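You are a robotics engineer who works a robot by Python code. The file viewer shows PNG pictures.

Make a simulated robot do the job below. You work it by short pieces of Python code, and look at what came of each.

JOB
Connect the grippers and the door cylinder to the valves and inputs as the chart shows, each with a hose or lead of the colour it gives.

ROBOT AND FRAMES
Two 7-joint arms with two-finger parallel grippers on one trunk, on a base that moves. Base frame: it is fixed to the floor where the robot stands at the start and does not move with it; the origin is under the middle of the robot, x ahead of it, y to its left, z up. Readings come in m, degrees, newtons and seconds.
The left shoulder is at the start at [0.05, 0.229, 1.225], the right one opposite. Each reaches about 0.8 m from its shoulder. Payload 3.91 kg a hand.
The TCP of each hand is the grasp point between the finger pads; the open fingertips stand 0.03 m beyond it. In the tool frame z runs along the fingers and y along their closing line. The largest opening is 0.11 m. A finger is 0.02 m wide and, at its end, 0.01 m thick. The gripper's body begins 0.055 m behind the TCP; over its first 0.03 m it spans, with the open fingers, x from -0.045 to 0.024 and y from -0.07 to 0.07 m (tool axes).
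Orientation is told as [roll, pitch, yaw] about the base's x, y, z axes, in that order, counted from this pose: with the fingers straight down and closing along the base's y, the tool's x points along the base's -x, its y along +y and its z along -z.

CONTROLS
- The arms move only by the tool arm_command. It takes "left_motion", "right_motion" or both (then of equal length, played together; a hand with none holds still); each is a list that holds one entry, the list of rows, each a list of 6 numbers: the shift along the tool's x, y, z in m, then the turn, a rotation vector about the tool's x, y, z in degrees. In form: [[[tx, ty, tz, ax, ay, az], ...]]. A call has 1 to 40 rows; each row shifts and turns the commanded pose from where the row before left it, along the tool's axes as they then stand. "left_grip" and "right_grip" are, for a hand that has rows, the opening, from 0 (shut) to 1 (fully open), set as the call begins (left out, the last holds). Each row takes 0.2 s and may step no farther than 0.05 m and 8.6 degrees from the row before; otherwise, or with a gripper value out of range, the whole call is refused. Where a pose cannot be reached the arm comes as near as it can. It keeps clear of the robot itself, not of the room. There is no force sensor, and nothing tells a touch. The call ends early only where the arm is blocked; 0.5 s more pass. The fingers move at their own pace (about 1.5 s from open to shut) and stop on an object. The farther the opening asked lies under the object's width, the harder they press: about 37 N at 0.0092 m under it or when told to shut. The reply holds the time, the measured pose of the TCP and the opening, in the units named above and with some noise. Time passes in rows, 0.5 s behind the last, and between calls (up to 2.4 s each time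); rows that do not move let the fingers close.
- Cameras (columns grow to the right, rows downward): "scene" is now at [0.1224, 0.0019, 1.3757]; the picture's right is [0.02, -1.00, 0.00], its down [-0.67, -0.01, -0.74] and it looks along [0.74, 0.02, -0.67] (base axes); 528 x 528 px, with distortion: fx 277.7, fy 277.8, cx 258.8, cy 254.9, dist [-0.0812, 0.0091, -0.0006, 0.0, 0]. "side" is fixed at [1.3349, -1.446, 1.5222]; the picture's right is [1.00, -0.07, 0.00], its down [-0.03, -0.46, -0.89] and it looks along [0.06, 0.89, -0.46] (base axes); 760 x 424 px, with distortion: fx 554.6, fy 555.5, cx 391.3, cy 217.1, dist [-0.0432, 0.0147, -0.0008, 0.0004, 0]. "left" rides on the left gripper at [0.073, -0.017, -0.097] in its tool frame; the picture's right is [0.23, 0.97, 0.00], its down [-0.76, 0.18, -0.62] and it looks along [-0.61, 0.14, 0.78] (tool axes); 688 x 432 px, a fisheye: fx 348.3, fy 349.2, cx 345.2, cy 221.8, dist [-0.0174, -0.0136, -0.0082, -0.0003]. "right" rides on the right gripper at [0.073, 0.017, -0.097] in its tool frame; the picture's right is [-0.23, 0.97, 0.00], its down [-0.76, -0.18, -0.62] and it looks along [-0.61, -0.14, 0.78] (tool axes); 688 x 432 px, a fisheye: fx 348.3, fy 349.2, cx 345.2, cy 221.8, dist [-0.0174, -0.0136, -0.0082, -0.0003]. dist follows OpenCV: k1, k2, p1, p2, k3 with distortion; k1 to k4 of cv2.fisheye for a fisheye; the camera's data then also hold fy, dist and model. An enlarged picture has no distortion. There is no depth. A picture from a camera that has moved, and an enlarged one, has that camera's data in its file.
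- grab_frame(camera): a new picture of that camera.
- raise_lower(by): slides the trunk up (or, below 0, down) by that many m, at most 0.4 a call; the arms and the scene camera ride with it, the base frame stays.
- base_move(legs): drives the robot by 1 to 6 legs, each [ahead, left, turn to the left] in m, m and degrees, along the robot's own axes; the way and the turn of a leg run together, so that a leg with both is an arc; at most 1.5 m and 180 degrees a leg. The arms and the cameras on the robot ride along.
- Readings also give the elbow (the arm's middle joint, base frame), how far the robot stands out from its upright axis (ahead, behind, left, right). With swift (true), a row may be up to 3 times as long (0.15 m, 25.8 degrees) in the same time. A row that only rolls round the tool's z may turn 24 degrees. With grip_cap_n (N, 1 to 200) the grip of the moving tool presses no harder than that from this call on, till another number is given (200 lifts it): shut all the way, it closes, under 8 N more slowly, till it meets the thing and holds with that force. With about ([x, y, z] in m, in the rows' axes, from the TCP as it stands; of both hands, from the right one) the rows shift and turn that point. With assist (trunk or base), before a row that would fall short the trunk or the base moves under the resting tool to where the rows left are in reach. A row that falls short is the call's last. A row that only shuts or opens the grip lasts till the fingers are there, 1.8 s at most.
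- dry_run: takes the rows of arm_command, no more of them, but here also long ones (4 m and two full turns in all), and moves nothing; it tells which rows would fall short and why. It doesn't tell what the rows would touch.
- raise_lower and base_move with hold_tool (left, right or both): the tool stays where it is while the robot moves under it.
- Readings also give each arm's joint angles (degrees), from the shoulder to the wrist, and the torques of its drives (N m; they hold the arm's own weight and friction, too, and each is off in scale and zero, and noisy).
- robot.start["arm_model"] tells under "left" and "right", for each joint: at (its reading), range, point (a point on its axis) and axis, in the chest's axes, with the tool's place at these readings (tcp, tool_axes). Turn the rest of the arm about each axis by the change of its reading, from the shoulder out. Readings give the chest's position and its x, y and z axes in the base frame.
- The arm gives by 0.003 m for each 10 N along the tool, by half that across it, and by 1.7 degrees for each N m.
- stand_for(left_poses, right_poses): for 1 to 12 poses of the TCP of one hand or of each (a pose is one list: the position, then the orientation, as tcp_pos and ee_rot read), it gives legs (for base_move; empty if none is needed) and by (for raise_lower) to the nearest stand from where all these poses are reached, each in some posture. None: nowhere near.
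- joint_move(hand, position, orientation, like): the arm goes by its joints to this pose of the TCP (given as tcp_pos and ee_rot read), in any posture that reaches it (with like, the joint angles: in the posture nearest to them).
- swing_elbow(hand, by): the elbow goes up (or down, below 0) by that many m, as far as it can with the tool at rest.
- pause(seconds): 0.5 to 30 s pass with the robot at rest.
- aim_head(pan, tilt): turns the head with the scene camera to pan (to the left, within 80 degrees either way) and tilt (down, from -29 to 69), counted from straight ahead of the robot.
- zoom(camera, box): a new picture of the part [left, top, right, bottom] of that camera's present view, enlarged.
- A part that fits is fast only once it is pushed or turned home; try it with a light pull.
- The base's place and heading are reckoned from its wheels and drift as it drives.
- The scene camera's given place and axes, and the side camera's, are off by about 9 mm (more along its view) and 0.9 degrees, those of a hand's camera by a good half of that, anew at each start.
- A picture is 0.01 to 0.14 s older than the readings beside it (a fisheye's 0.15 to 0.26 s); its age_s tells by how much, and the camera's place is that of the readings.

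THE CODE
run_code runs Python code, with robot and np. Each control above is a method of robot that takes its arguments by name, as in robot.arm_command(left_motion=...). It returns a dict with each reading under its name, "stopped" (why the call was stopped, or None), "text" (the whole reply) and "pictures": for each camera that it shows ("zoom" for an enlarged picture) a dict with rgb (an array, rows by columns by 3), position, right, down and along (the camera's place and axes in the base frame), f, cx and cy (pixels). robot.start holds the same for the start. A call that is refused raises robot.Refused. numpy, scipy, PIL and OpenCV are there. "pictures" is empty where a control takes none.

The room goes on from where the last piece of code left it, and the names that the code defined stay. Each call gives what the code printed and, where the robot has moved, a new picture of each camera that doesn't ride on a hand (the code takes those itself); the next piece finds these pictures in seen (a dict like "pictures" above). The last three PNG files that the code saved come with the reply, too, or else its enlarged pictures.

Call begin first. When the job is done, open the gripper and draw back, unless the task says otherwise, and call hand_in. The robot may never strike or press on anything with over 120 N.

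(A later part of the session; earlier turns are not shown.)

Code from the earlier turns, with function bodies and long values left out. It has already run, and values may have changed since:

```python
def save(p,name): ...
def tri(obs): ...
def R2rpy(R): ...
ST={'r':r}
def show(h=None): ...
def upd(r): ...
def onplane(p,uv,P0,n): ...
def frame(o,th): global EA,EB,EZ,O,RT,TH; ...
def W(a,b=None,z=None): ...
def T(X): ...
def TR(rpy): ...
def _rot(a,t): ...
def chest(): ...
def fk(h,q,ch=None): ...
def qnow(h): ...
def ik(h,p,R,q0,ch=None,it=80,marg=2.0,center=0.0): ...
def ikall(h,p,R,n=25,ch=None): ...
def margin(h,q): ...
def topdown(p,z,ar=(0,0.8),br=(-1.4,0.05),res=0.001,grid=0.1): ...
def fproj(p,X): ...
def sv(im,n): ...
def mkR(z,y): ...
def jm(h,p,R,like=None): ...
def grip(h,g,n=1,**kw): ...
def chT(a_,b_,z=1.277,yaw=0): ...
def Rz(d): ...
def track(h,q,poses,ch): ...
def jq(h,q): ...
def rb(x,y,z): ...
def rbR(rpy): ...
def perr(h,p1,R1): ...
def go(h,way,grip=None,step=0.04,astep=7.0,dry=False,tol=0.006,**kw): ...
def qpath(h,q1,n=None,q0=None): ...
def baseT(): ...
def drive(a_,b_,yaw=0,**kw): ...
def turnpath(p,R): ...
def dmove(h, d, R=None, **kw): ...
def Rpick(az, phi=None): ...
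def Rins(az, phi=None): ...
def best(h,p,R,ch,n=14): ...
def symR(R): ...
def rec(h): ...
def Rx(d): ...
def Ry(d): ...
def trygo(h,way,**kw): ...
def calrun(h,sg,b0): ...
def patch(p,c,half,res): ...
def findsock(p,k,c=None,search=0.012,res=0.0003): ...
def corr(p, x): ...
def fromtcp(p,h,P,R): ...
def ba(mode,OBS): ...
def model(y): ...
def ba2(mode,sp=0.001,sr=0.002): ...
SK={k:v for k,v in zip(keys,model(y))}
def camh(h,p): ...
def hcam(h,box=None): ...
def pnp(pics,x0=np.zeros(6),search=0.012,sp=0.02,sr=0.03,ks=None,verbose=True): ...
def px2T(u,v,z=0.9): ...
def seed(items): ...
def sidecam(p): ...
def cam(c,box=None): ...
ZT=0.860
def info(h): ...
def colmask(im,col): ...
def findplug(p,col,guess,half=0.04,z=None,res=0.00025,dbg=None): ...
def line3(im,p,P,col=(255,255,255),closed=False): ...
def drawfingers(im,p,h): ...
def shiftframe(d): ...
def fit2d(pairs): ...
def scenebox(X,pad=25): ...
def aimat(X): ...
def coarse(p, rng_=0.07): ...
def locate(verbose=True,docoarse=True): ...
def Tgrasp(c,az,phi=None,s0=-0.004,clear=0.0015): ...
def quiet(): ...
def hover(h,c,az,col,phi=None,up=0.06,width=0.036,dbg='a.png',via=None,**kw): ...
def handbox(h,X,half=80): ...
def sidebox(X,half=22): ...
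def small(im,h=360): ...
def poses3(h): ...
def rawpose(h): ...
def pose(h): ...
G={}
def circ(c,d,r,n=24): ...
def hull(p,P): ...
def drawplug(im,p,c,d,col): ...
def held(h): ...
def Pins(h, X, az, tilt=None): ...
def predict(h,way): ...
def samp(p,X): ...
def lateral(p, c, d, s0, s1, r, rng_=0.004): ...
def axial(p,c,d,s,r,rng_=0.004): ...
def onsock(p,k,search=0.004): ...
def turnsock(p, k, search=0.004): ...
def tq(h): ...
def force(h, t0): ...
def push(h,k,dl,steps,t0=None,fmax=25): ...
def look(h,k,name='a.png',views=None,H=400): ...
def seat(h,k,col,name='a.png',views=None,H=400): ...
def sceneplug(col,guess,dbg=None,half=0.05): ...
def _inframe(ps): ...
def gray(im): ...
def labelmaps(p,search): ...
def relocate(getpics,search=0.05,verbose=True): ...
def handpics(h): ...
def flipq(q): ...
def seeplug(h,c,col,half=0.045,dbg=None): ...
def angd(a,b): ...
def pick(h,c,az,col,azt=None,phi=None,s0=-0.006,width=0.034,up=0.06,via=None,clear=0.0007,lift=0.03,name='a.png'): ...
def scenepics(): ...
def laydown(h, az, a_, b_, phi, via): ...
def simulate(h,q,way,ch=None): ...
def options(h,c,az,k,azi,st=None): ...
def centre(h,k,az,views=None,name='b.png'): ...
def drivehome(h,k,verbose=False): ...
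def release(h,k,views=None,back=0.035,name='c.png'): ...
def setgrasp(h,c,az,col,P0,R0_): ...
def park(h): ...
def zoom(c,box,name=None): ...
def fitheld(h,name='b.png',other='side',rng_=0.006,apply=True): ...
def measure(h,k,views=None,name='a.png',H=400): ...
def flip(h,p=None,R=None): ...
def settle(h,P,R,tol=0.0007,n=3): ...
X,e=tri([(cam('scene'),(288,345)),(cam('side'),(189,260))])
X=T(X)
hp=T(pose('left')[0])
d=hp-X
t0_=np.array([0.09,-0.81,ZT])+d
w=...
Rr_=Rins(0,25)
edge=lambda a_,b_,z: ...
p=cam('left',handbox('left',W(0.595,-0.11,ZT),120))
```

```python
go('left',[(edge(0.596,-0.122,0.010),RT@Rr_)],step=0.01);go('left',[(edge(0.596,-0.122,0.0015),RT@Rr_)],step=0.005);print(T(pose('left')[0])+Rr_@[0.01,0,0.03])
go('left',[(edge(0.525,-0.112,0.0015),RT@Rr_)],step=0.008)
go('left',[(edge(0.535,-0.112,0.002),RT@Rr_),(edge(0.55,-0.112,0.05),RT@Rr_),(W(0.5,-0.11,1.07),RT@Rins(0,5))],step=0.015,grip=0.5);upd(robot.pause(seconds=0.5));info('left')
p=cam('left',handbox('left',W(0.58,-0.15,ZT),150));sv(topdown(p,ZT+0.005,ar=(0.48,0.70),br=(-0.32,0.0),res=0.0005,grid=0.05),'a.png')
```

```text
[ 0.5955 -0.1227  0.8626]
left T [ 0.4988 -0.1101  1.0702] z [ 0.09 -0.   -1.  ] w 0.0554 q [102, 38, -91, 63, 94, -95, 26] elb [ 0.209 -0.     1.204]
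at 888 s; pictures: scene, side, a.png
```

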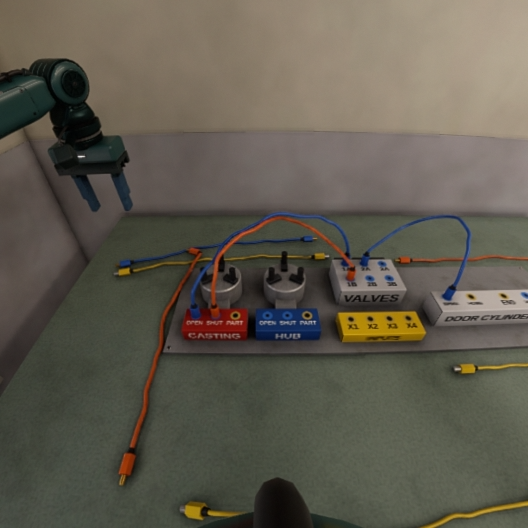

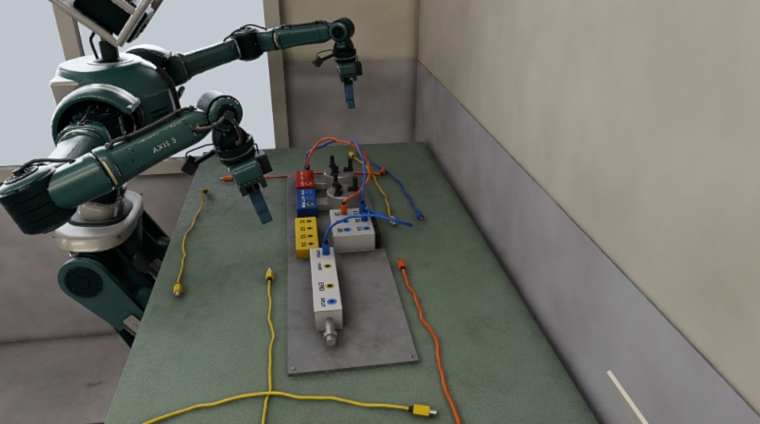

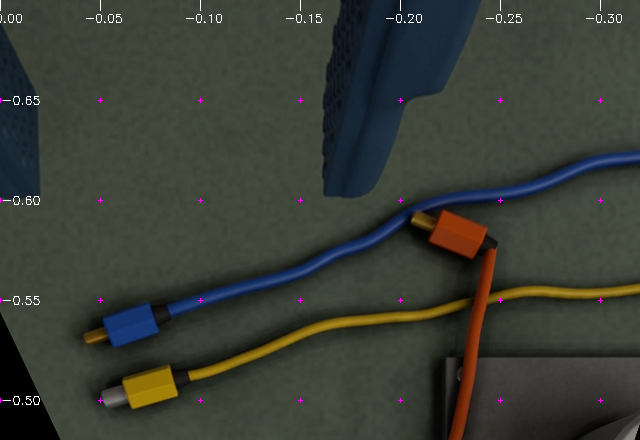

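```python
c,az,sc=findplug(p,'blue',(0.537,-0.065));print(c,az,sc,findplug(p,'yellow',(0.507,-0.075)))
P,R=Tgrasp(c,az,s0=-0.006);ch=chT(-0.16,-0.33,1.155,-40)
q,e=ik('left',W(P),RT@R,[90,60,-90,40,50,-100,-40],ch);print(q.round(),e,T(fk('left',q,ch)[2][3]))
go('left',[(W(0.45,-0.20,1.20),RT@Rins(-30,10))]);go('right',[(rb(0.36,-0.33,1.12),chest()[1]@Rins(15,15))])
drive(-0.27,-0.45);drive(-0.27,-0.45,-40);info('left')
```

```text
[ 0.5365 -0.0658  0.867 ] 109.0 1.110832691192627 (array([ 0.5055, -0.0752,  0.867 ]), np.float64(106.0), 1.1131397485733032)
[  74.   59.  -90.   46.   63. -107.  -45.] 0.0001021920855431613 [ 0.3198 -0.1004  1.1057]
base [-0.2672 -0.4471 -0.103 ]
base [ -0.2712  -0.4559 -39.703 ]
left T [ 0.2782 -0.6499  1.1989] z [ 0.06 -0.16 -0.98] w 0.0554 q [112, 33, -83, 70, 100, -104, 10] elb [ 0.204 -0.355  1.258]
at 895 s; pictures: scene, side
```

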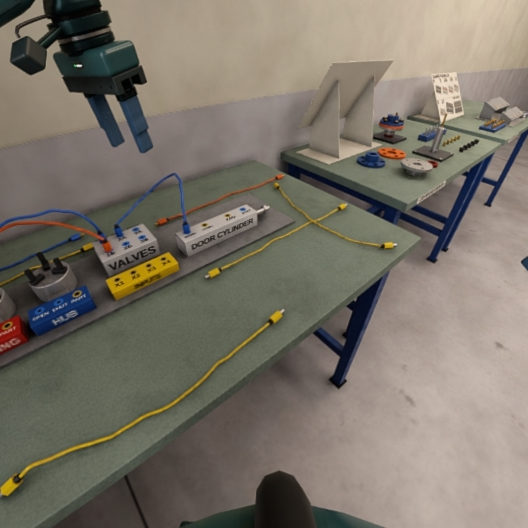

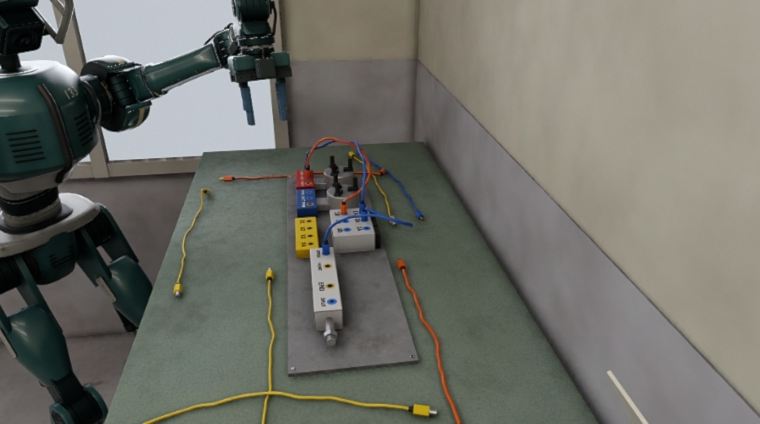

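```python
upd(robot.aim_head(pan=22,tilt=40));relocate(scenepics,0.04)
drive(-0.165,-0.335,-40);relocate(scenepics,0.02);info('left')
via=[(W(0.46,-0.18,1.2),RT@Rins(-60,5)),(W(0.52,-0.09,1.08),RT@Rpick(109,70))]
w=via+[(W(P+[0,0,0.06]),RT@R),(W(P),RT@R)]
print(predict('left',w)[::3].round(2));print(go('left',w,dry=True)['text']);quiet()
```

```text
coarse [ 7.306 -0.005 -0.007 -0.5  ]
fine 19 labels [0.0002 0.0001 0.0064] median err 0.0002 base [ -0.2682  -0.4547 -39.2095]
base [ -0.1674  -0.3362 -40.3095]
coarse [7.285 0.001 0.001 0.   ]
fine 19 labels [-0.     -0.0003 -0.0898] median err 0.0002 base [ -0.1688  -0.3378 -40.2197]
left T [ 0.3829 -0.5336  1.1985] z [ 0.06 -0.16 -0.99] w 0.0554 q [112, 33, -83, 70, 100, -104, 10] elb [ 0.309 -0.237  1.259]
[[ 112.73   37.2   -82.81   73.12  100.69 -105.53    9.87    0.      0.31   -0.21    1.26]
 [ 114.06   49.58  -82.38   81.18  101.57 -109.32    8.38    0.      0.31   -0.15    1.24]
 [ 117.27   60.64  -84.22   84.94  101.77 -113.      3.59    0.      0.3    -0.09    1.23]
 [ 134.14   69.42 -103.55   84.58  103.97 -113.     -5.07    0.      0.28   -0.04    1.24]
 [ 159.44   73.25 -132.32   80.12  104.16 -113.    -16.12    0.      0.25    0.      1.25]
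 [ 154.51   72.54 -140.81   74.25   97.66 -112.18  -31.28    0.      0.25   -0.01    1.24]
 [ 143.15   70.12 -145.     66.12   91.86 -107.71  -45.02    0.      0.27   -0.03    1.24]
 [ 122.27   62.86 -144.92   59.59   91.71 -101.82  -43.69    0.      0.3    -0.07    1.22]
 [ 100.95   53.93 -144.01   46.82   95.67  -95.58  -44.06    0.      0.32   -0.13    1.17]]
every row is in reach
at 899 s; pictures: scene, side
```

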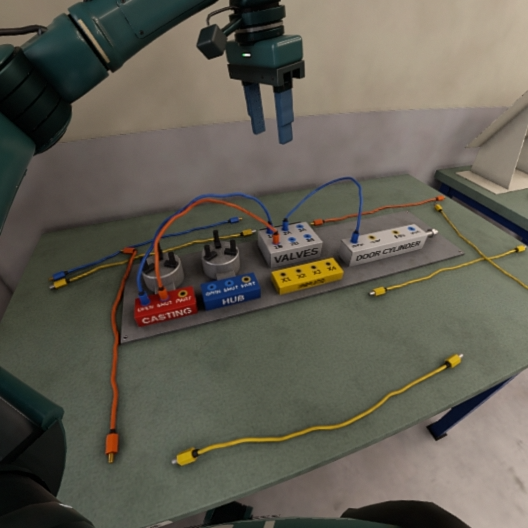

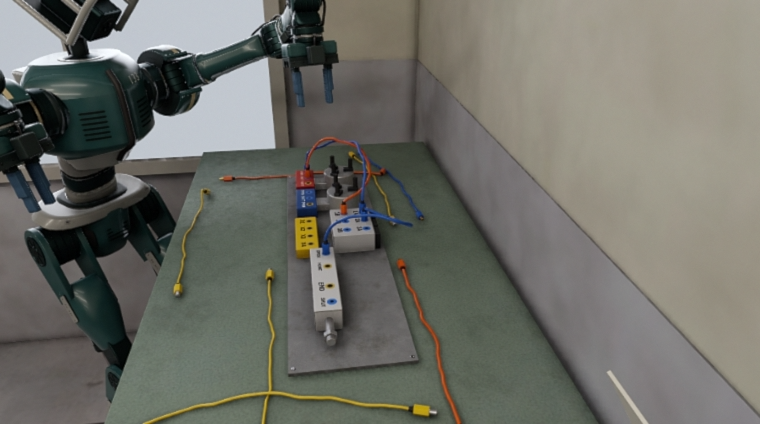

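```python
pick('left',c,az,'blue',via=via,width=0.0215,lift=0.03)
```

```text
plug [ 0.5383 -0.0658] 109.0 1.1
off mm [ 0.6  1.1 -0.2] width 0.0149
left T [ 0.5465 -0.0837  0.9186] z [-0.31  0.64 -0.71] w 0.0149 q [90, 54, -123, 37, 86, -104, -45] elb [ 0.324 -0.13   1.14 ]
at 912 s; pictures: scene, side, a.png
```

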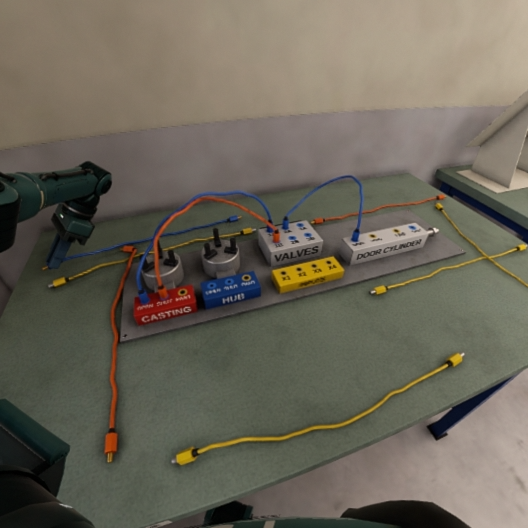

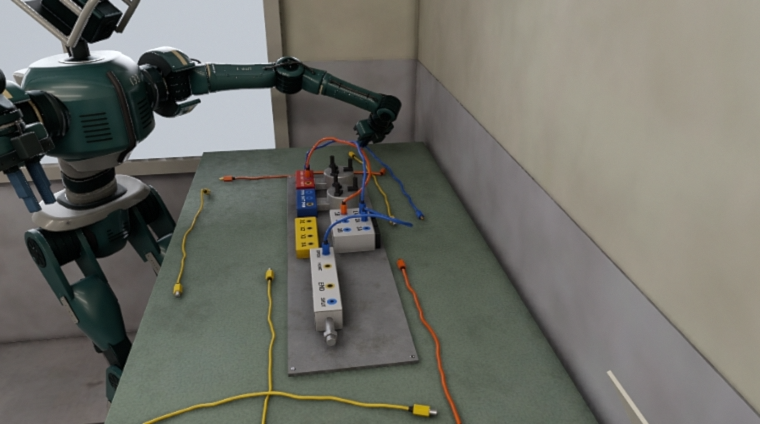

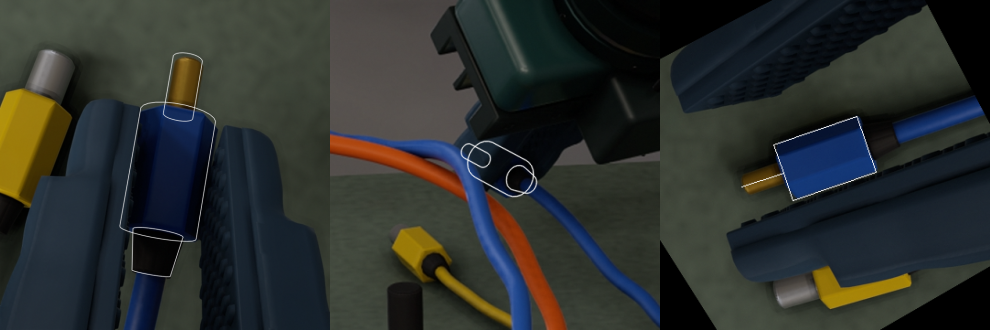

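```python
import inspect
info('left'); print(baseT()); print(G['left'])
```

```text
left T [ 0.5465 -0.0837  0.9186] z [-0.31  0.64 -0.71] w 0.0149 q [90, 54, -123, 37, 86, -104, -45] elb [ 0.324 -0.13   1.14 ]
[ -0.1686  -0.3375 -40.2197]
{'c': array([-0.0023,  0.0006,  0.0285]), 'd': array([0.7096, 0.    , 0.7046]), 'col': 'blue'}
at 912 s; pictures: none, as the robot has not moved
```

```python
p=cam('side');save(p,'a.png');p=cam('scene');save(p,'b.png')
sv(topdown(cam('side'),ZT+0.005,res=0.0013),'c.png')
```

```text
at 912 s; pictures: a.png, b.png, c.png
```

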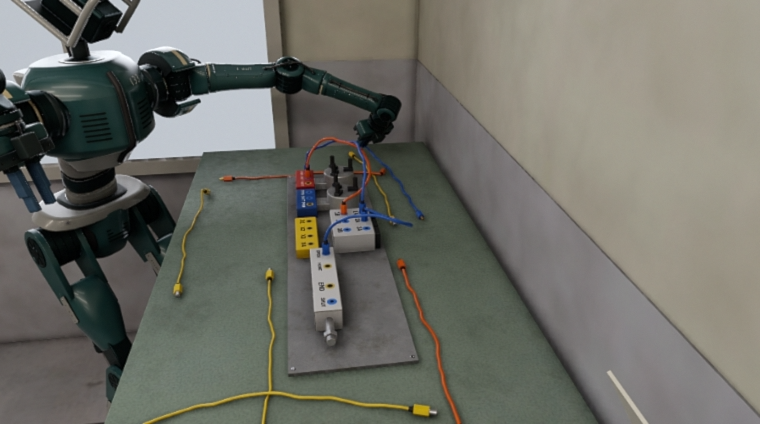

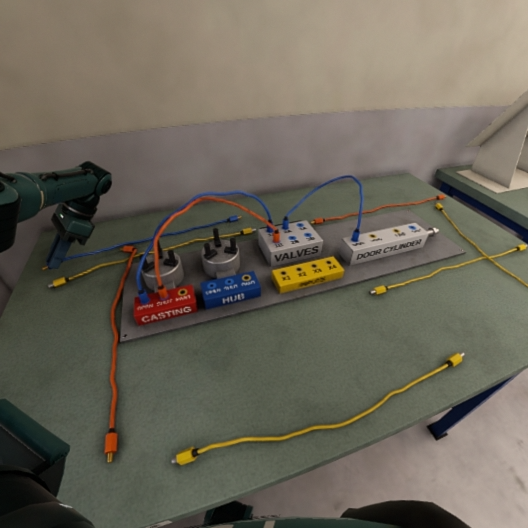

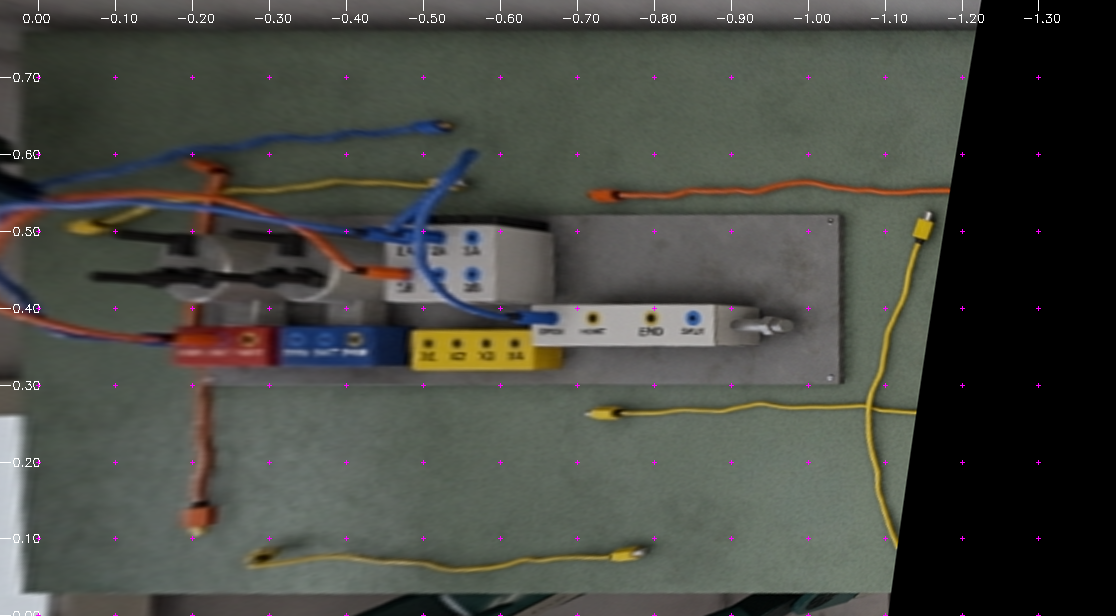

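```python
np.set_printoptions(suppress=True,linewidth=200,precision=3)
way=[(W(0.555,-0.10,1.0),RT@Rpick(109,60)),(W(0.57,-0.16,1.14),RT@Rpick(120,90)),(W(0.56,-0.17,1.24),RT@Rins(-50,25)),(W(0.54,-0.15,1.33),RT@Rins(-40,45))]
S=predict('left',way);print(S[::2].round(2));print(go('left',way,dry=True)['text'][:400])
```

```text
[[  97.36   58.67 -122.08   44.17   84.08 -104.26  -44.49    0.      0.32   -0.11    1.16]
 [ 108.36   64.23 -119.52   52.21   82.43 -105.7   -47.51    0.      0.31   -0.08    1.19]
 [ 114.19   64.64 -115.43   51.05   85.39 -107.79  -45.29    0.      0.3    -0.07    1.2 ]
 [ 118.98   63.9  -111.38   48.43   88.64 -108.94  -42.51    0.      0.3    -0.07    1.22]
 [ 122.99   62.26 -107.47   44.8    91.89 -109.03  -39.24    0.      0.3    -0.08    1.23]
 [ 129.71   66.18 -103.25   50.07   93.22 -106.94  -31.09    0.      0.29   -0.05    1.24]
 [ 135.18   69.14  -99.17   54.6    94.14 -103.38  -23.06    0.      0.27   -0.04    1.24]
 [ 140.84   72.43  -96.14   60.06   91.96 -100.71  -16.38    0.      0.26   -0.02    1.23]
 [ 145.6    74.52  -93.2    64.29   89.32  -97.5   -10.2     0.      0.26   -0.01    1.23]]
every row is in reach
at 912 s; pictures: scene, side
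```

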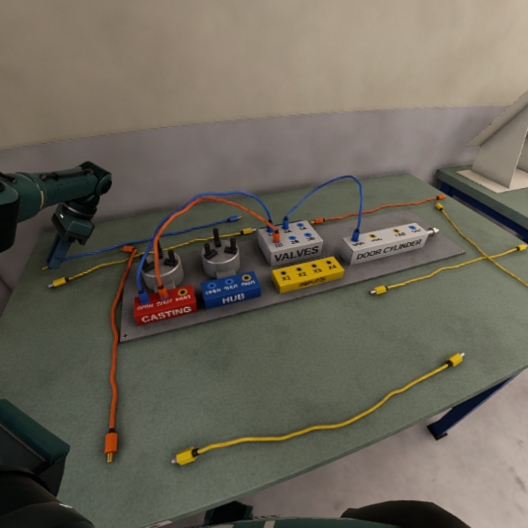

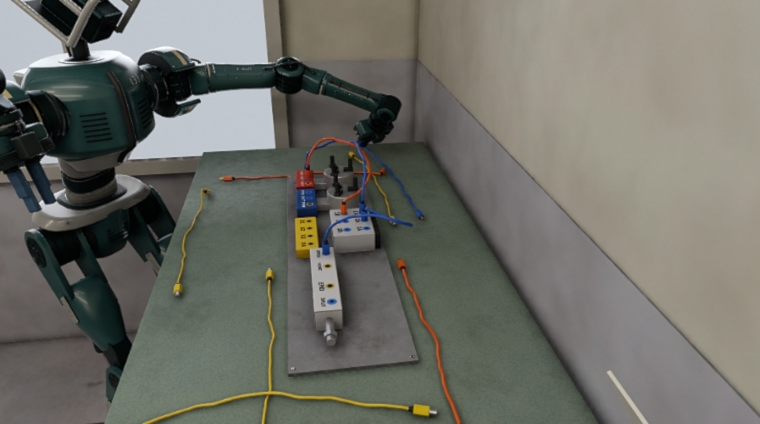

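```python
way[-1]=(W(0.54,-0.15,1.29),RT@Rins(-40,45))
go('left',way,step=0.02,astep=4);info('left')
upd(robot.raise_lower(by=0.12));upd(robot.pause(seconds=2));info('left');show('left')
```

```text
left T [ 0.541 -0.146  1.29 ] z [ 0.54 -0.45 -0.71] w 0.0149 q [138, 81, -89, 72, 89, -95, -8] elb [0.25  0.013 1.202]
STOPPED: the arm was blocked (the scanner: something stands in the trunk's way); the commanded pose is now the measured one
left [1.408 0.124 1.393] [ -0.2 -44.8 -36.5] w 0.0149 q [141.5, 80.6, -92.0, 71.5, 89.4, -94.8, -8.7] elb [1.1126, 0.2669, 1.3028]
right [ 0.8   -0.582  1.223] [ -0.2 -15.  -22.2] w 0.0214 q [101.1, 79.7, -68.5, 123.0, 102.4, -102.8, 30.7] elb [0.487, -0.5973, 1.2701]
base [0.7095, -0.1052, -37.1] chest z 1.2488 t 920.6
Traceback (most recent call last):
  File "code142", line 3, in <module>
    upd(robot.raise_lower(by=0.12));upd(robot.pause(seconds=2));info('left');show('left')
    ~~~^^^^^^^^^^^^^^^^^^^^^^^^^^^^
  File "code6", line 6, in upd
    print('STOPPED:',r['stopped']); show(); raise Stop(r['stopped'])
                                            ^^^^^^^^^^^^^^^^^^^^^^^^
Stop: the arm was blocked (the scanner: something stands in the trunk's way); the commanded pose is now the measured one
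at 921 s; pictures: scene, side
```

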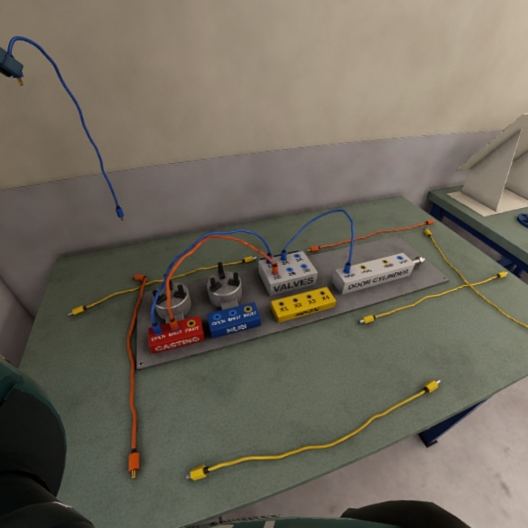

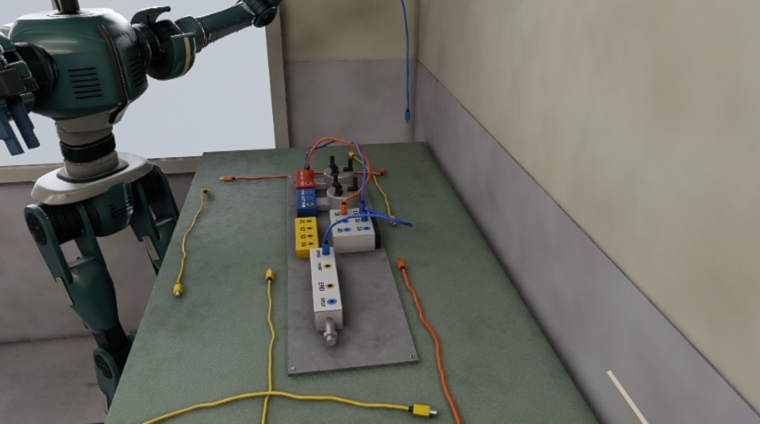

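```python
ps,pc=cam('side'),cam('scene')
print(T(tri([(ps,(408,118)),(pc,(120,215))])[0]) if isinstance(tri([(ps,(408,118)),(pc,(120,215))]),tuple) else T(tri([(ps,(408,118)),(pc,(120,215))])))
b0=baseT();drive(b0[0]-0.12,b0[1],b0[2]);info('left');print(ST['r']['text'][-700:])
```

```text
[ 0.658 -0.221  1.028]
base [ -0.287  -0.338 -40.22 ]
left T [ 0.42  -0.148  1.393] z [ 0.54 -0.45 -0.71] w 0.0148 q [142, 81, -92, 72, 89, -95, -9] elb [0.132 0.009 1.306]
92.0, 71.5, 89.4, -94.8, -8.7]
left_joint torques: [7.7, -9.16, 4.32, 1.38, -0.13, 0.75, 0.02]
left_elbow: [0.9904, 0.2571, 1.3058]
right_tcp_pos: [0.6797, -0.5902, 1.2246]
right_ee_rot: [-0.2, -15.0, -22.2]
right_gripper_width: 0.0214
right_joint angles: [101.1, 79.7, -68.5, 123.0, 102.4, -102.8, 30.7]
right_joint torques: [5.99, -1.67, 6.03, -1.27, -0.14, 0.3, 0.02]
right_elbow: [0.3688, -0.6075, 1.2704]
trunk travel left (down, up): [-0.469, 0.034]
robot x, y, heading: [0.5917, -0.1119, -37.1]
stands out: [0.446, 0.295, 0.655, 0.596]
chest position: [0.5921, -0.1091, 1.2492]
chest axes: [[0.7969, -0.6041, 0.0003], [0.6041, 0.7969, 0.0003], [-0.0004, 0.0, 1.0]]
head pan, tilt: [22.0, 39.9]
at 923 s; pictures: scene, side
```

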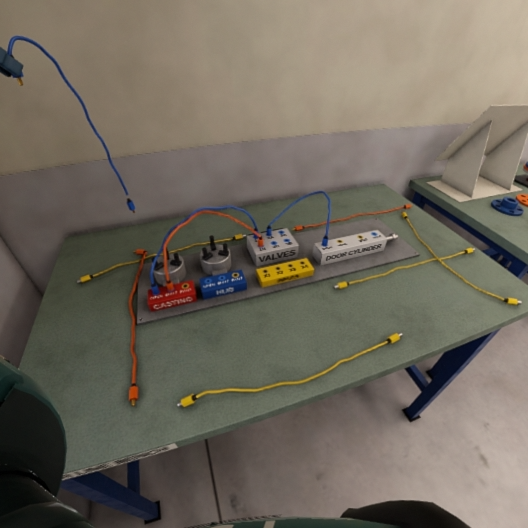

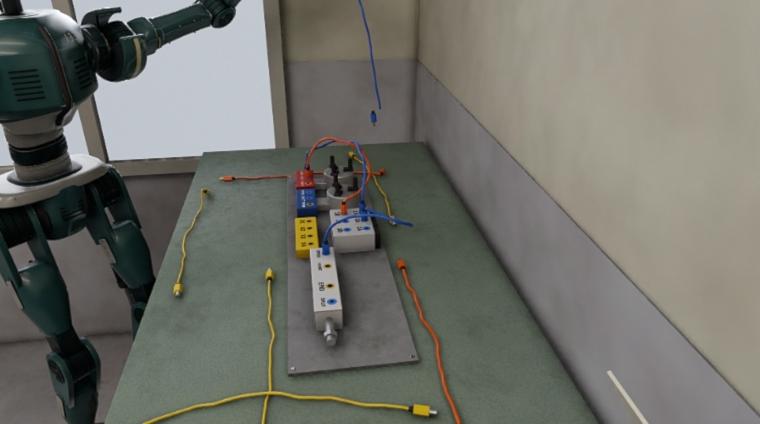

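```python
upd(robot.raise_lower(by=0.028))
way=[(W(0.38,-0.18,1.47),RT@Rins(-40,45))]
S=predict('left',way);print(S[-1].round(2));trygo('left',way,step=0.01);upd(robot.pause(seconds=4));info('left')
save(cam('side',[300,40,460,200]),'a.png')
```

```text
[ 143.89   75.93  -87.91   75.19   89.15 -100.89   -0.63    0.      0.13   -0.      1.36]
left T [ 0.38  -0.181  1.471] z [ 0.55 -0.45 -0.7 ] w 0.0148 q [143, 76, -86, 75, 89, -101, 0] elb [ 0.134 -0.005  1.357]
at 932 s; pictures: scene, side, a.png
```

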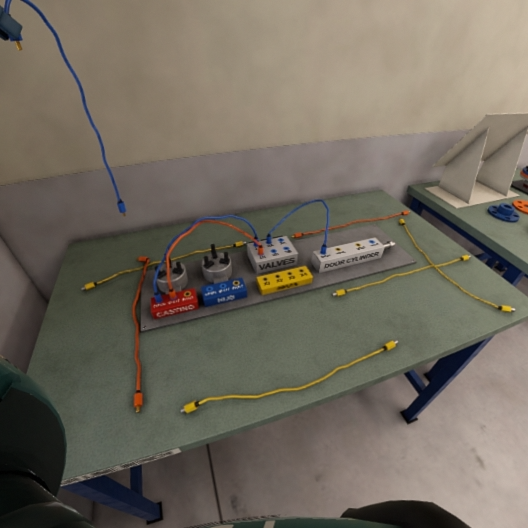

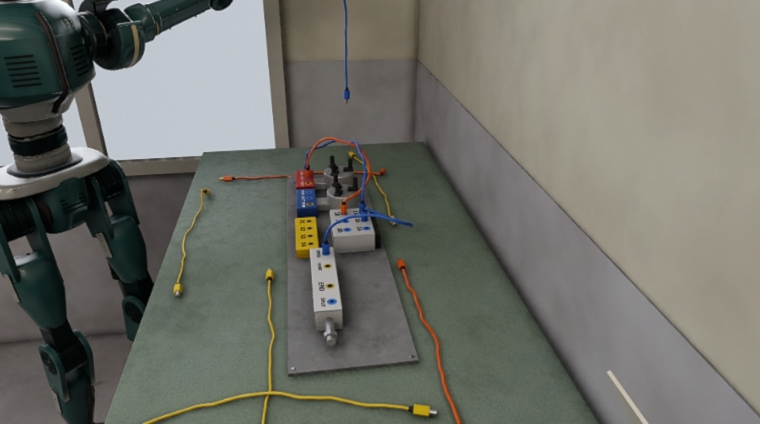

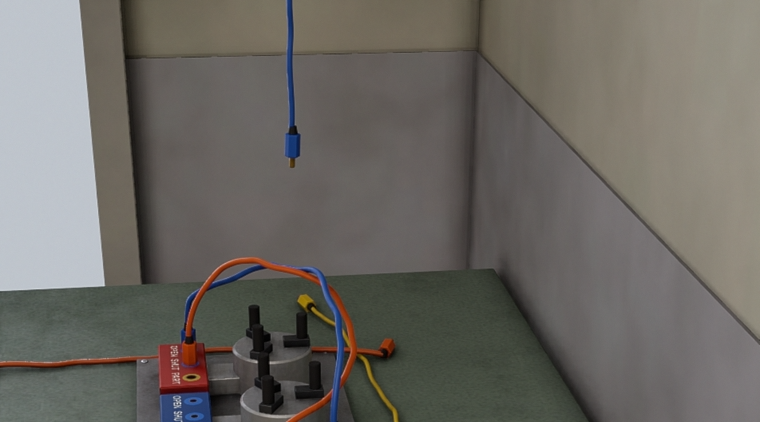

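```python
drive(-0.50,-0.338,baseT()[2]);drive(-0.50,-0.72,baseT()[2]);info('left')
drive(-0.50,-0.72,0);info('left')
way=[(rb(0.42,0.30,1.43),chest()[1]@Rins(-30,45)),(rb(0.36,0.0,1.36),chest()[1]@Rins(-75,45))]
S=predict('left',way);print(S[::3].round(2));print(go('left',way,dry=True)['text'][:300])
```

```text
base [ -0.499  -0.335 -40.52 ]
base [ -0.502  -0.723 -40.42 ]
left T [ 0.163 -0.574  1.472] z [ 0.54 -0.46 -0.7 ] w 0.0148 q [143, 76, -86, 76, 89, -101, 0] elb [-0.081 -0.397  1.354]
base [-0.5   -0.722  0.08 ]
left T [-0.095 -0.173  1.471] z [ 0.71  0.01 -0.7 ] w 0.0148 q [143, 76, -86, 76, 89, -101, 0] elb [-0.396 -0.199  1.356]
[[ 141.9    76.56  -86.02   80.13   91.72 -100.52    1.81    0.     -0.4    -0.2     1.35]
 [ 139.39   76.71  -85.65   91.66  100.32  -96.71    6.97    0.     -0.39   -0.2     1.35]
 [ 136.73   74.1   -85.61  100.16  107.06  -90.66   10.48    0.     -0.38   -0.2     1.36]
 [ 133.91   69.76  -85.33  106.93  112.42  -83.49   12.14    0.     -0.36   -0.21    1.37]
 [ 130.96   64.4   -84.53  113.17  117.07  -75.7    11.97    0.     -0.34   -0.22    1.38]
 [ 127.48   55.77  -83.86  116.29  119.5   -67.59   10.64    0.     -0.3    -0.25    1.4 ]
 [ 123.58   44.2   -83.34  115.69  120.19  -60.42    7.71    0.     -0.26   -0.29    1.41]]
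every row is in reach
at 941 s; pictures: scene, side
```

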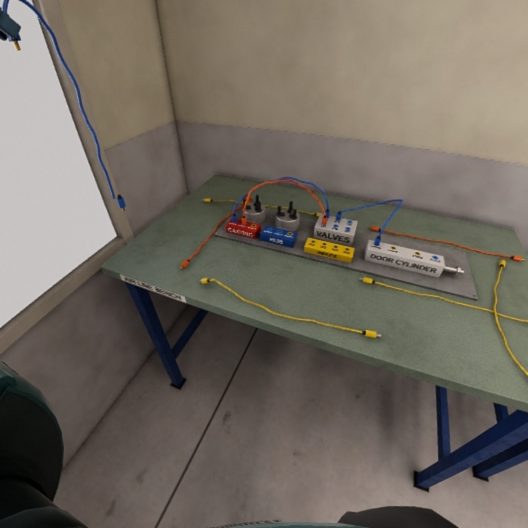

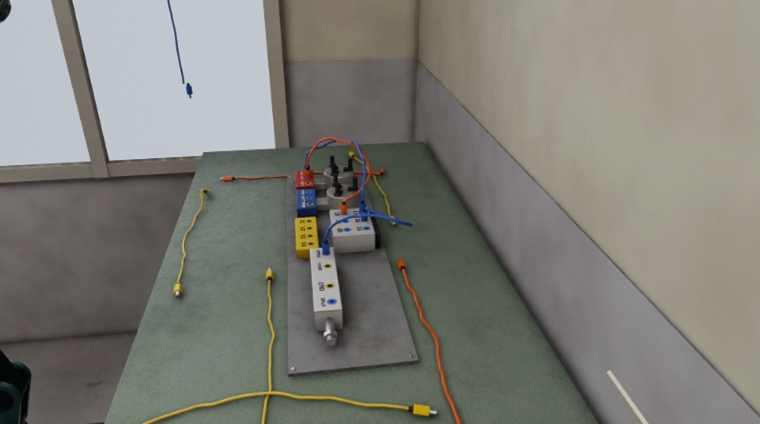

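```python
trygo('right',[(rb(0.33,-0.45,1.22),chest()[1]@Rins(10,15))]);info('right')
way=[(rb(0.41,0.30,1.43),chest()[1]@Rins(-30,45)),(rb(0.33,0.02,1.36),chest()[1]@Rins(-75,45))]
trygo('left',way,step=0.02,astep=4);info('left')
drive(-0.30,-0.6,0);upd(robot.aim_head(pan=0,tilt=45));upd(robot.pause(seconds=1));relocate(scenepics)
drive(-0.16,-0.6,0);upd(robot.pause(seconds=2));relocate(scenepics);info('left');quiet()
```

```text
right T [-0.171 -1.172  1.22 ] z [ 0.26  0.05 -0.96] w 0.0214 q [94, 100, -68, 118, 100, -98, 10] elb [-0.485 -1.26   1.285]
left T [-0.172 -0.701  1.358] z [ 0.19 -0.68 -0.71] w 0.0148 q [124, 45, -82, 121, 122, -59, 9] elb [-0.263 -0.288  1.413]
base [-0.298 -0.601  0.28 ]
coarse [ 6.938 -0.002 -0.002  0.25 ]
fine 18 labels [-0.     0.    -0.012] median err 0.0001 base [-0.295 -0.596  0.043]
base [-0.159 -0.599  0.043]
coarse [ 7.273  0.003 -0.     0.   ]
fine 19 labels [-0.    -0.001  0.013] median err 8e-05 base [-0.161 -0.598  0.03 ]
left T [ 0.167 -0.579  1.359] z [ 0.18 -0.68 -0.71] w 0.0148 q [124, 45, -82, 121, 122, -59, 9] elb [ 0.077 -0.167  1.412]
at 961 s; pictures: scene, side
```

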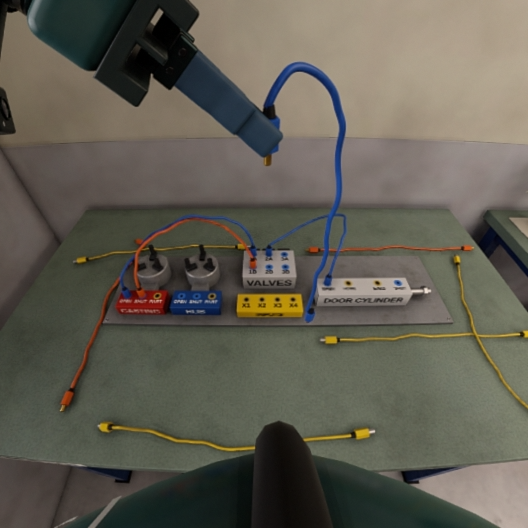

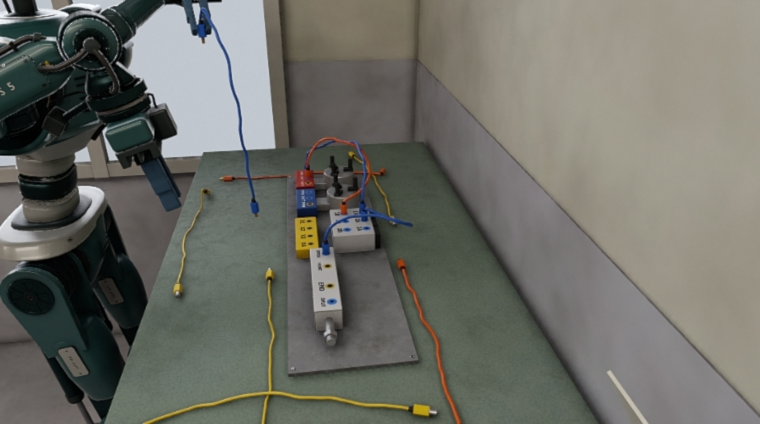

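```python
way=[(W(0.135,-0.66,1.29),RT@Rins(-88,45))]
S=predict('left',way);print(S[-1].round(2));trygo('left',way,step=0.008,astep=2);upd(robot.pause(seconds=4));info('left')
def hangend(col,zr=(0.87,1.15)):
    pass
fitheld('left',other='scene',apply=False)
```

```text
[117.56  31.83 -86.54 124.05 114.28 -46.74   7.36   0.     0.13  -0.23   1.41]
left T [ 0.134 -0.661  1.291] z [ 0.02 -0.71 -0.7 ] w 0.0148 q [117, 32, -86, 124, 114, -47, 8] elb [ 0.131 -0.225  1.403]
Traceback (most recent call last):
  File "code147", line 5, in <module>
    fitheld('left',other='scene',apply=False)
    ~~~~~~~^^^^^^^^^^^^^^^^^^^^^^^^^^^^^^^^^^
  File "code114", line 7, in fitheld
    else: ps.append(cam(other,handbox(other,cw,max(30,350*0.035/np.linalg.norm(cw-pose(other)[0]-pose(other)[1]@NOM[other][0])))))
                                                                                  ~~~~^^^^^^^
  File "code66", line 10, in pose
    P,R=rawpose(h);Pf,Rf=fk(h,qnow(h))[:2]
        ~~~~~~~^^^
  File "code66", line 8, in rawpose
    r=ST['r']; return np.array(r[h+'_tcp_pos'],float),rpy2R(r[h+'_ee_rot'])
                               ~^^^^^^^^^^^^^^
KeyError: 'scene_tcp_pos'
at 971 s; pictures: scene, side, 1205_zoom.png
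```

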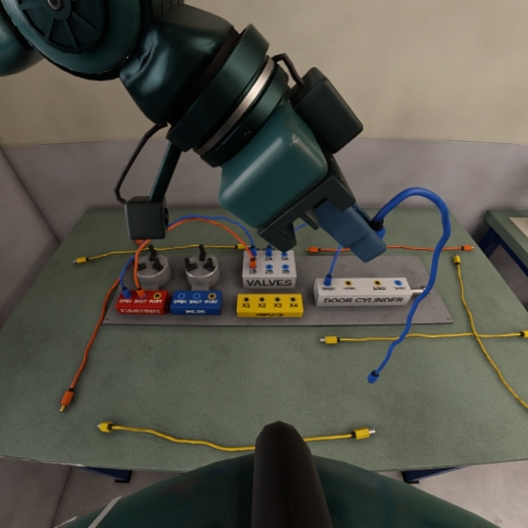

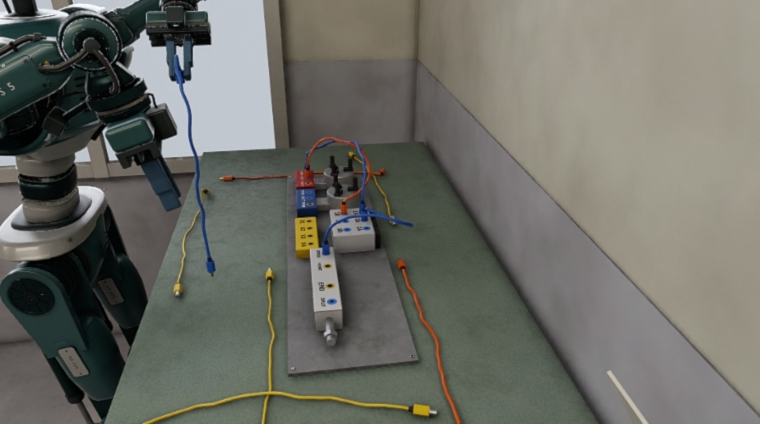

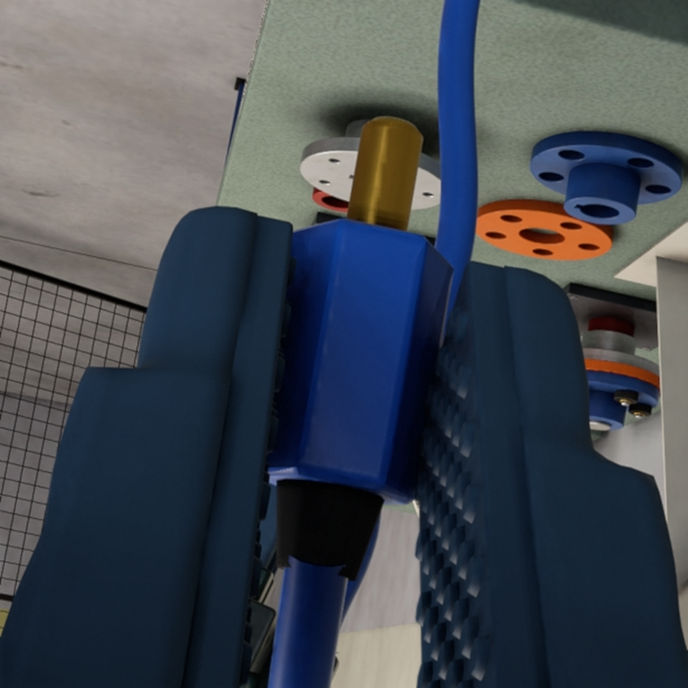

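```python
ps,pc=cam('side'),cam('scene');print(T(tri([(ps,(211,266)),(pc,(373,378))])[0]))
Pp,Rp=Pins('left',SK['HO']+[0,0,0.04],-25)
way=[(W(0.135,-0.66,1.255),RT@Rins(-88,45)),(W(0.14,-0.635,1.20),RT@Rins(-86,45)),(W(0.19,-0.55,1.12),RT@Rins(-70,45)),(W(0.27,-0.45,1.03),RT@Rins(-45,45)),(Pp,Rp)]
S=predict('left',way);print(S[::3].round(2))
trygo('left',way,step=0.015,astep=3);info('left');fitheld('left',apply=False)
```

```text
[ 0.157 -0.791  0.929]
[[ 115.76   31.89  -87.83  125.67  110.81  -45.17    8.75    0.      0.13   -0.23    1.4 ]
 [ 112.23   35.23  -95.12  131.28  100.4   -39.67   11.9     0.      0.13   -0.21    1.38]
 [ 108.63   43.53 -103.43  135.75   86.87  -36.3    17.28    0.      0.12   -0.17    1.35]
 [ 103.27   53.03 -110.04  136.74   73.01  -34.5    21.9     0.      0.09   -0.14    1.32]
 [  96.03   59.74 -112.66  133.26   58.39  -33.41   30.36    0.      0.06   -0.11    1.29]
 [  87.47   63.27 -111.86  126.75   45.05  -31.98   40.63    0.      0.04   -0.1     1.26]
 [  78.51   60.69 -106.76  117.04   32.64  -34.8    56.45    0.      0.05   -0.11    1.24]]
left T [ 0.339 -0.396  0.979] z [ 0.65 -0.29 -0.7 ] w 0.0148 q [73, 60, -103, 113, 29, -36, 60] elb [ 0.053 -0.116  1.23 ]
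held: c [-2.1  0.7 26.4] was [-2.3  0.6 28.5] phi 45.9 was 45.2 side tilt 0.4
at 979 s; pictures: scene, side, b.png
```

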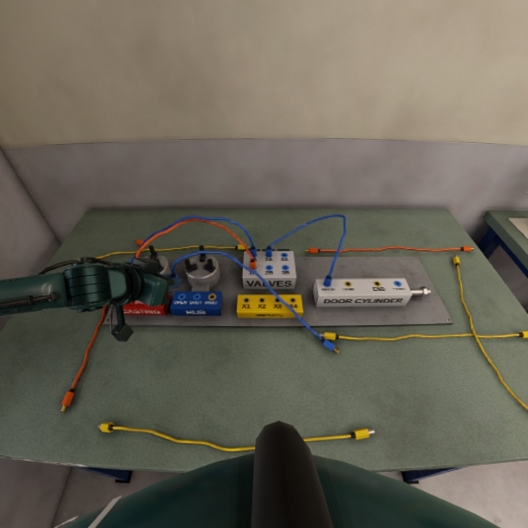

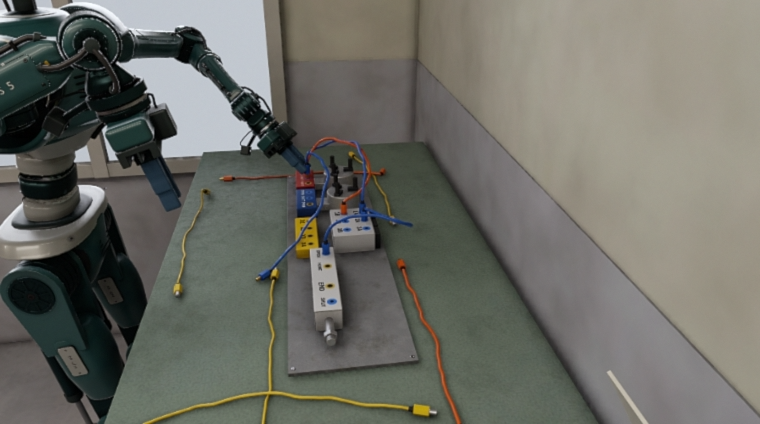

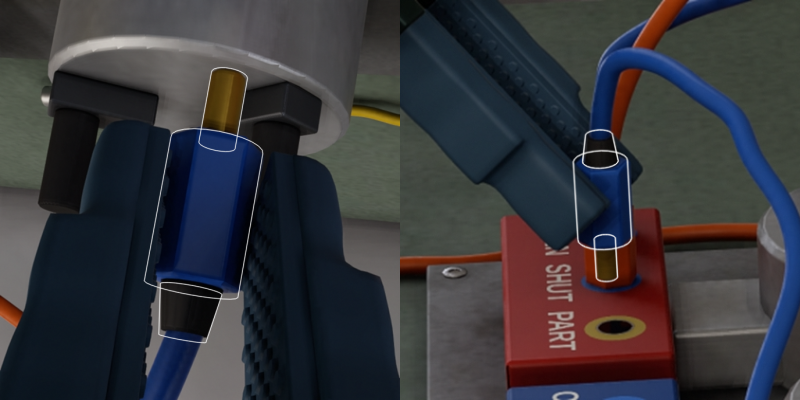

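```python
G['left']['c']=G['left']['fit'][0].copy()
centre('left','HO',-25)
```

```text
left port [-0.4 -2.2  0.8];  side port [-0.1  0.   0.1]; lat 2.2 (0.177) lat 0.3 (0.124) | shift [ 0.3 -2.4  0.4] tip-port [ 0.5 -1.3  6. ]
  left port [-0.8 -2.7  0.4];  side port [-0.2  0.1  0.1]; lat 2.7 (0.167) lat -0.2 (0.124) | shift [-0.2 -2.8  0. ] tip-port [ 0.5 -0.2  4.9]
at 982 s; pictures: scene, side, b.png
```

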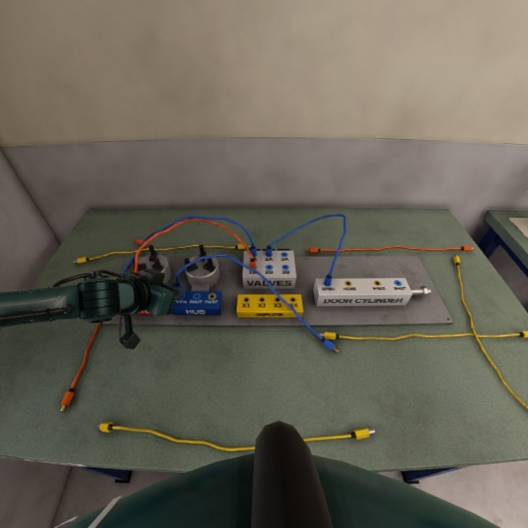

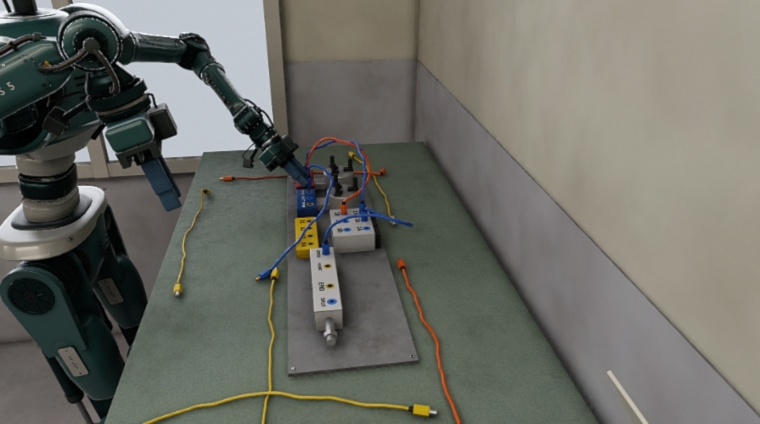

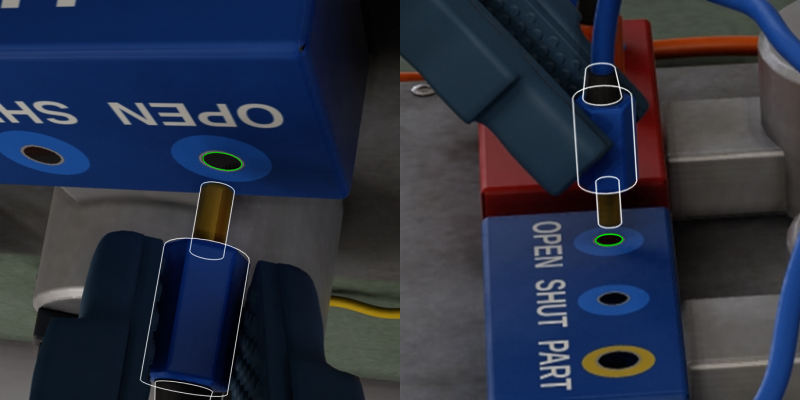

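```python
drivehome('left','HO');release('left','HO');info('left')
c,az,sc=sceneplug('blue',(0.235,-0.745),dbg='a.png');print(c,az,sc)
```

```text
push 2.6/-1 1.5/-1 -1.2/-1 -1.8/-2 -4.8/-3 -5.0/-6 -5.6/-5 -6.4/-9 -7.4/-11 -7.9/-10 -12.6/-11 -12.3/-14 -12.7/-18
  pull -12.4/-10 -12.7/-7 -12.4/-7 -12.3/-1 -12.5/2 -11.6/3 -10.9/2 -11.3/8
left T [ 0.257 -0.359  1.057] z [ 0.64 -0.3  -0.71] w 0.0216 q [80, 80, -101, 135, 41, -41, 49] elb [-0.042 -0.069  1.267]
[ 0.253 -0.739  0.867] -132.0 1.0882011651992798
at 998 s; pictures: scene, side, c.png, a.png
```

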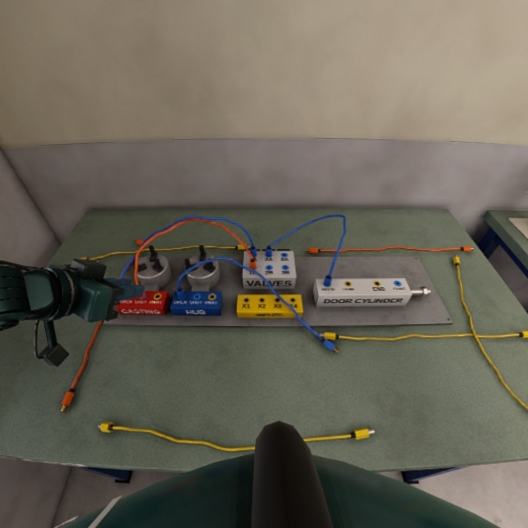

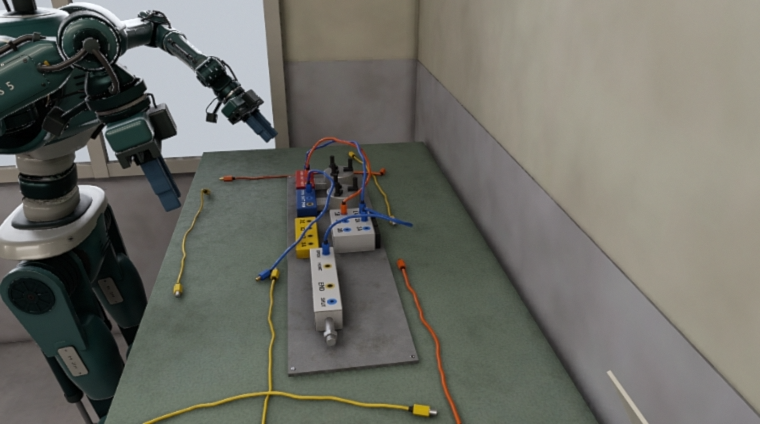

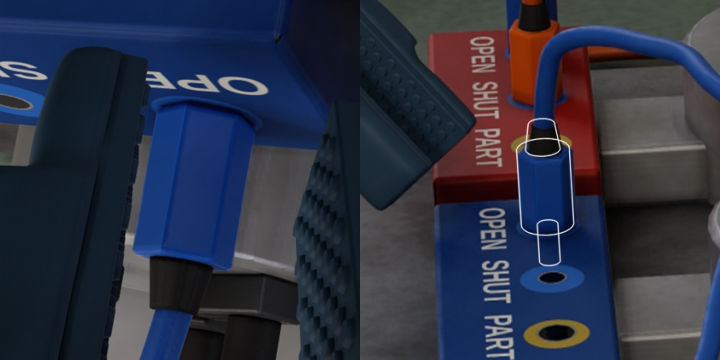

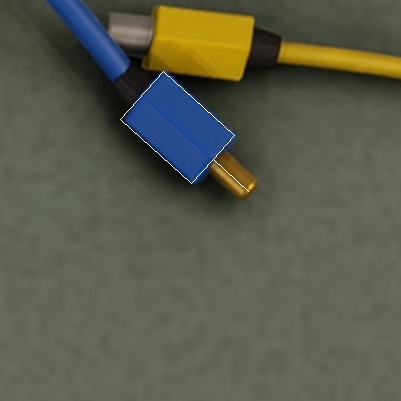

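```python
for cc,azz in (((0.253,-0.739),-132),((0.19,-0.715),-135),((0.19,-0.72),-115)):
    print(cc,azz)
    for h in ('left','right'): options(h,cc,azz,'3A',10)
X=W(0.29,-0.70,0.88);p0=cam('scene');uv=fproj(p0,X)[0];pc=cam('scene',[uv[0]-45,uv[1]-45,uv[0]+45,uv[1]+45]);ps=cam('side',sidebox(X,36))
save(pc,'a.png');save(ps,'b.png')
```

```text
(0.253, -0.739) -132
left 1 err 0.0 margin 9 pick [61, -7, -89, 38, -65, 72, -100] ins [82, -14, -127, 48, -125, 55, -79] elbow b -0.46 -0.39
left -1 err 0.0 margin 8 pick [62, -7, -92, 38, 119, -71, 79] ins [83, -15, -131, 48, 58, -54, 102] elbow b -0.47 -0.39
right 1 err 0.015 margin 2 pick [72, 4, -113, 55, -87, 104, -170] ins [74, 19, -105, 76, -149, 47, -101] elbow b -0.93 -0.83
right -1 err 0.0 margin 4 pick [73, 0, -117, 49, 97, -103, 3] ins [77, 18, -110, 76, 33, -45, 82] elbow b -0.93 -0.81
(0.19, -0.715) -135
left 1 err 0.0 margin 9 pick [62, 8, -91, 70, -68, 66, -85] ins [81, -14, -125, 48, -127, 56, -80] elbow b -0.46 -0.34
left -1 err 0.0 margin 8 pick [61, 6, -95, 64, 115, -63, 89] ins [82, -15, -128, 48, 56, -55, 101] elbow b -0.47 -0.34
right 1 err 0.0 margin 5 pick [71, 5, -113, 66, -83, 103, -160] ins [74, 19, -104, 76, -149, 47, -102] elbow b -0.93 -0.84
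right -1 err 0.0 margin 5 pick [71, 5, -113, 66, 97, -103, 20] ins [74, 19, -104, 76, 31, -47, 78] elbow b -0.93 -0.84
(0.19, -0.72) -115
left 1 err 0.0 margin 9 pick [57, 14, -93, 80, -78, 47, -66] ins [81, -14, -125, 48, -127, 56, -80] elbow b -0.46 -0.3
left -1 err 0.0 margin 10 pick [55, 14, -91, 80, 100, -49, 114] ins [80, -13, -122, 48, 50, -57, 99] elbow b -0.46 -0.3
right 1 err 0.0 margin 3 pick [73, 2, -117, 73, -91, 103, -169] ins [72, 19, -101, 76, -150, 48, -104] elbow b -0.94 -0.83
right -1 err 0.0 margin 5 pick [74, 2, -119, 73, 91, -102, 11] ins [74, 19, -104, 76, 31, -47, 78] elbow b -0.93 -0.82
at 998 s; pictures: a.png, b.png
```

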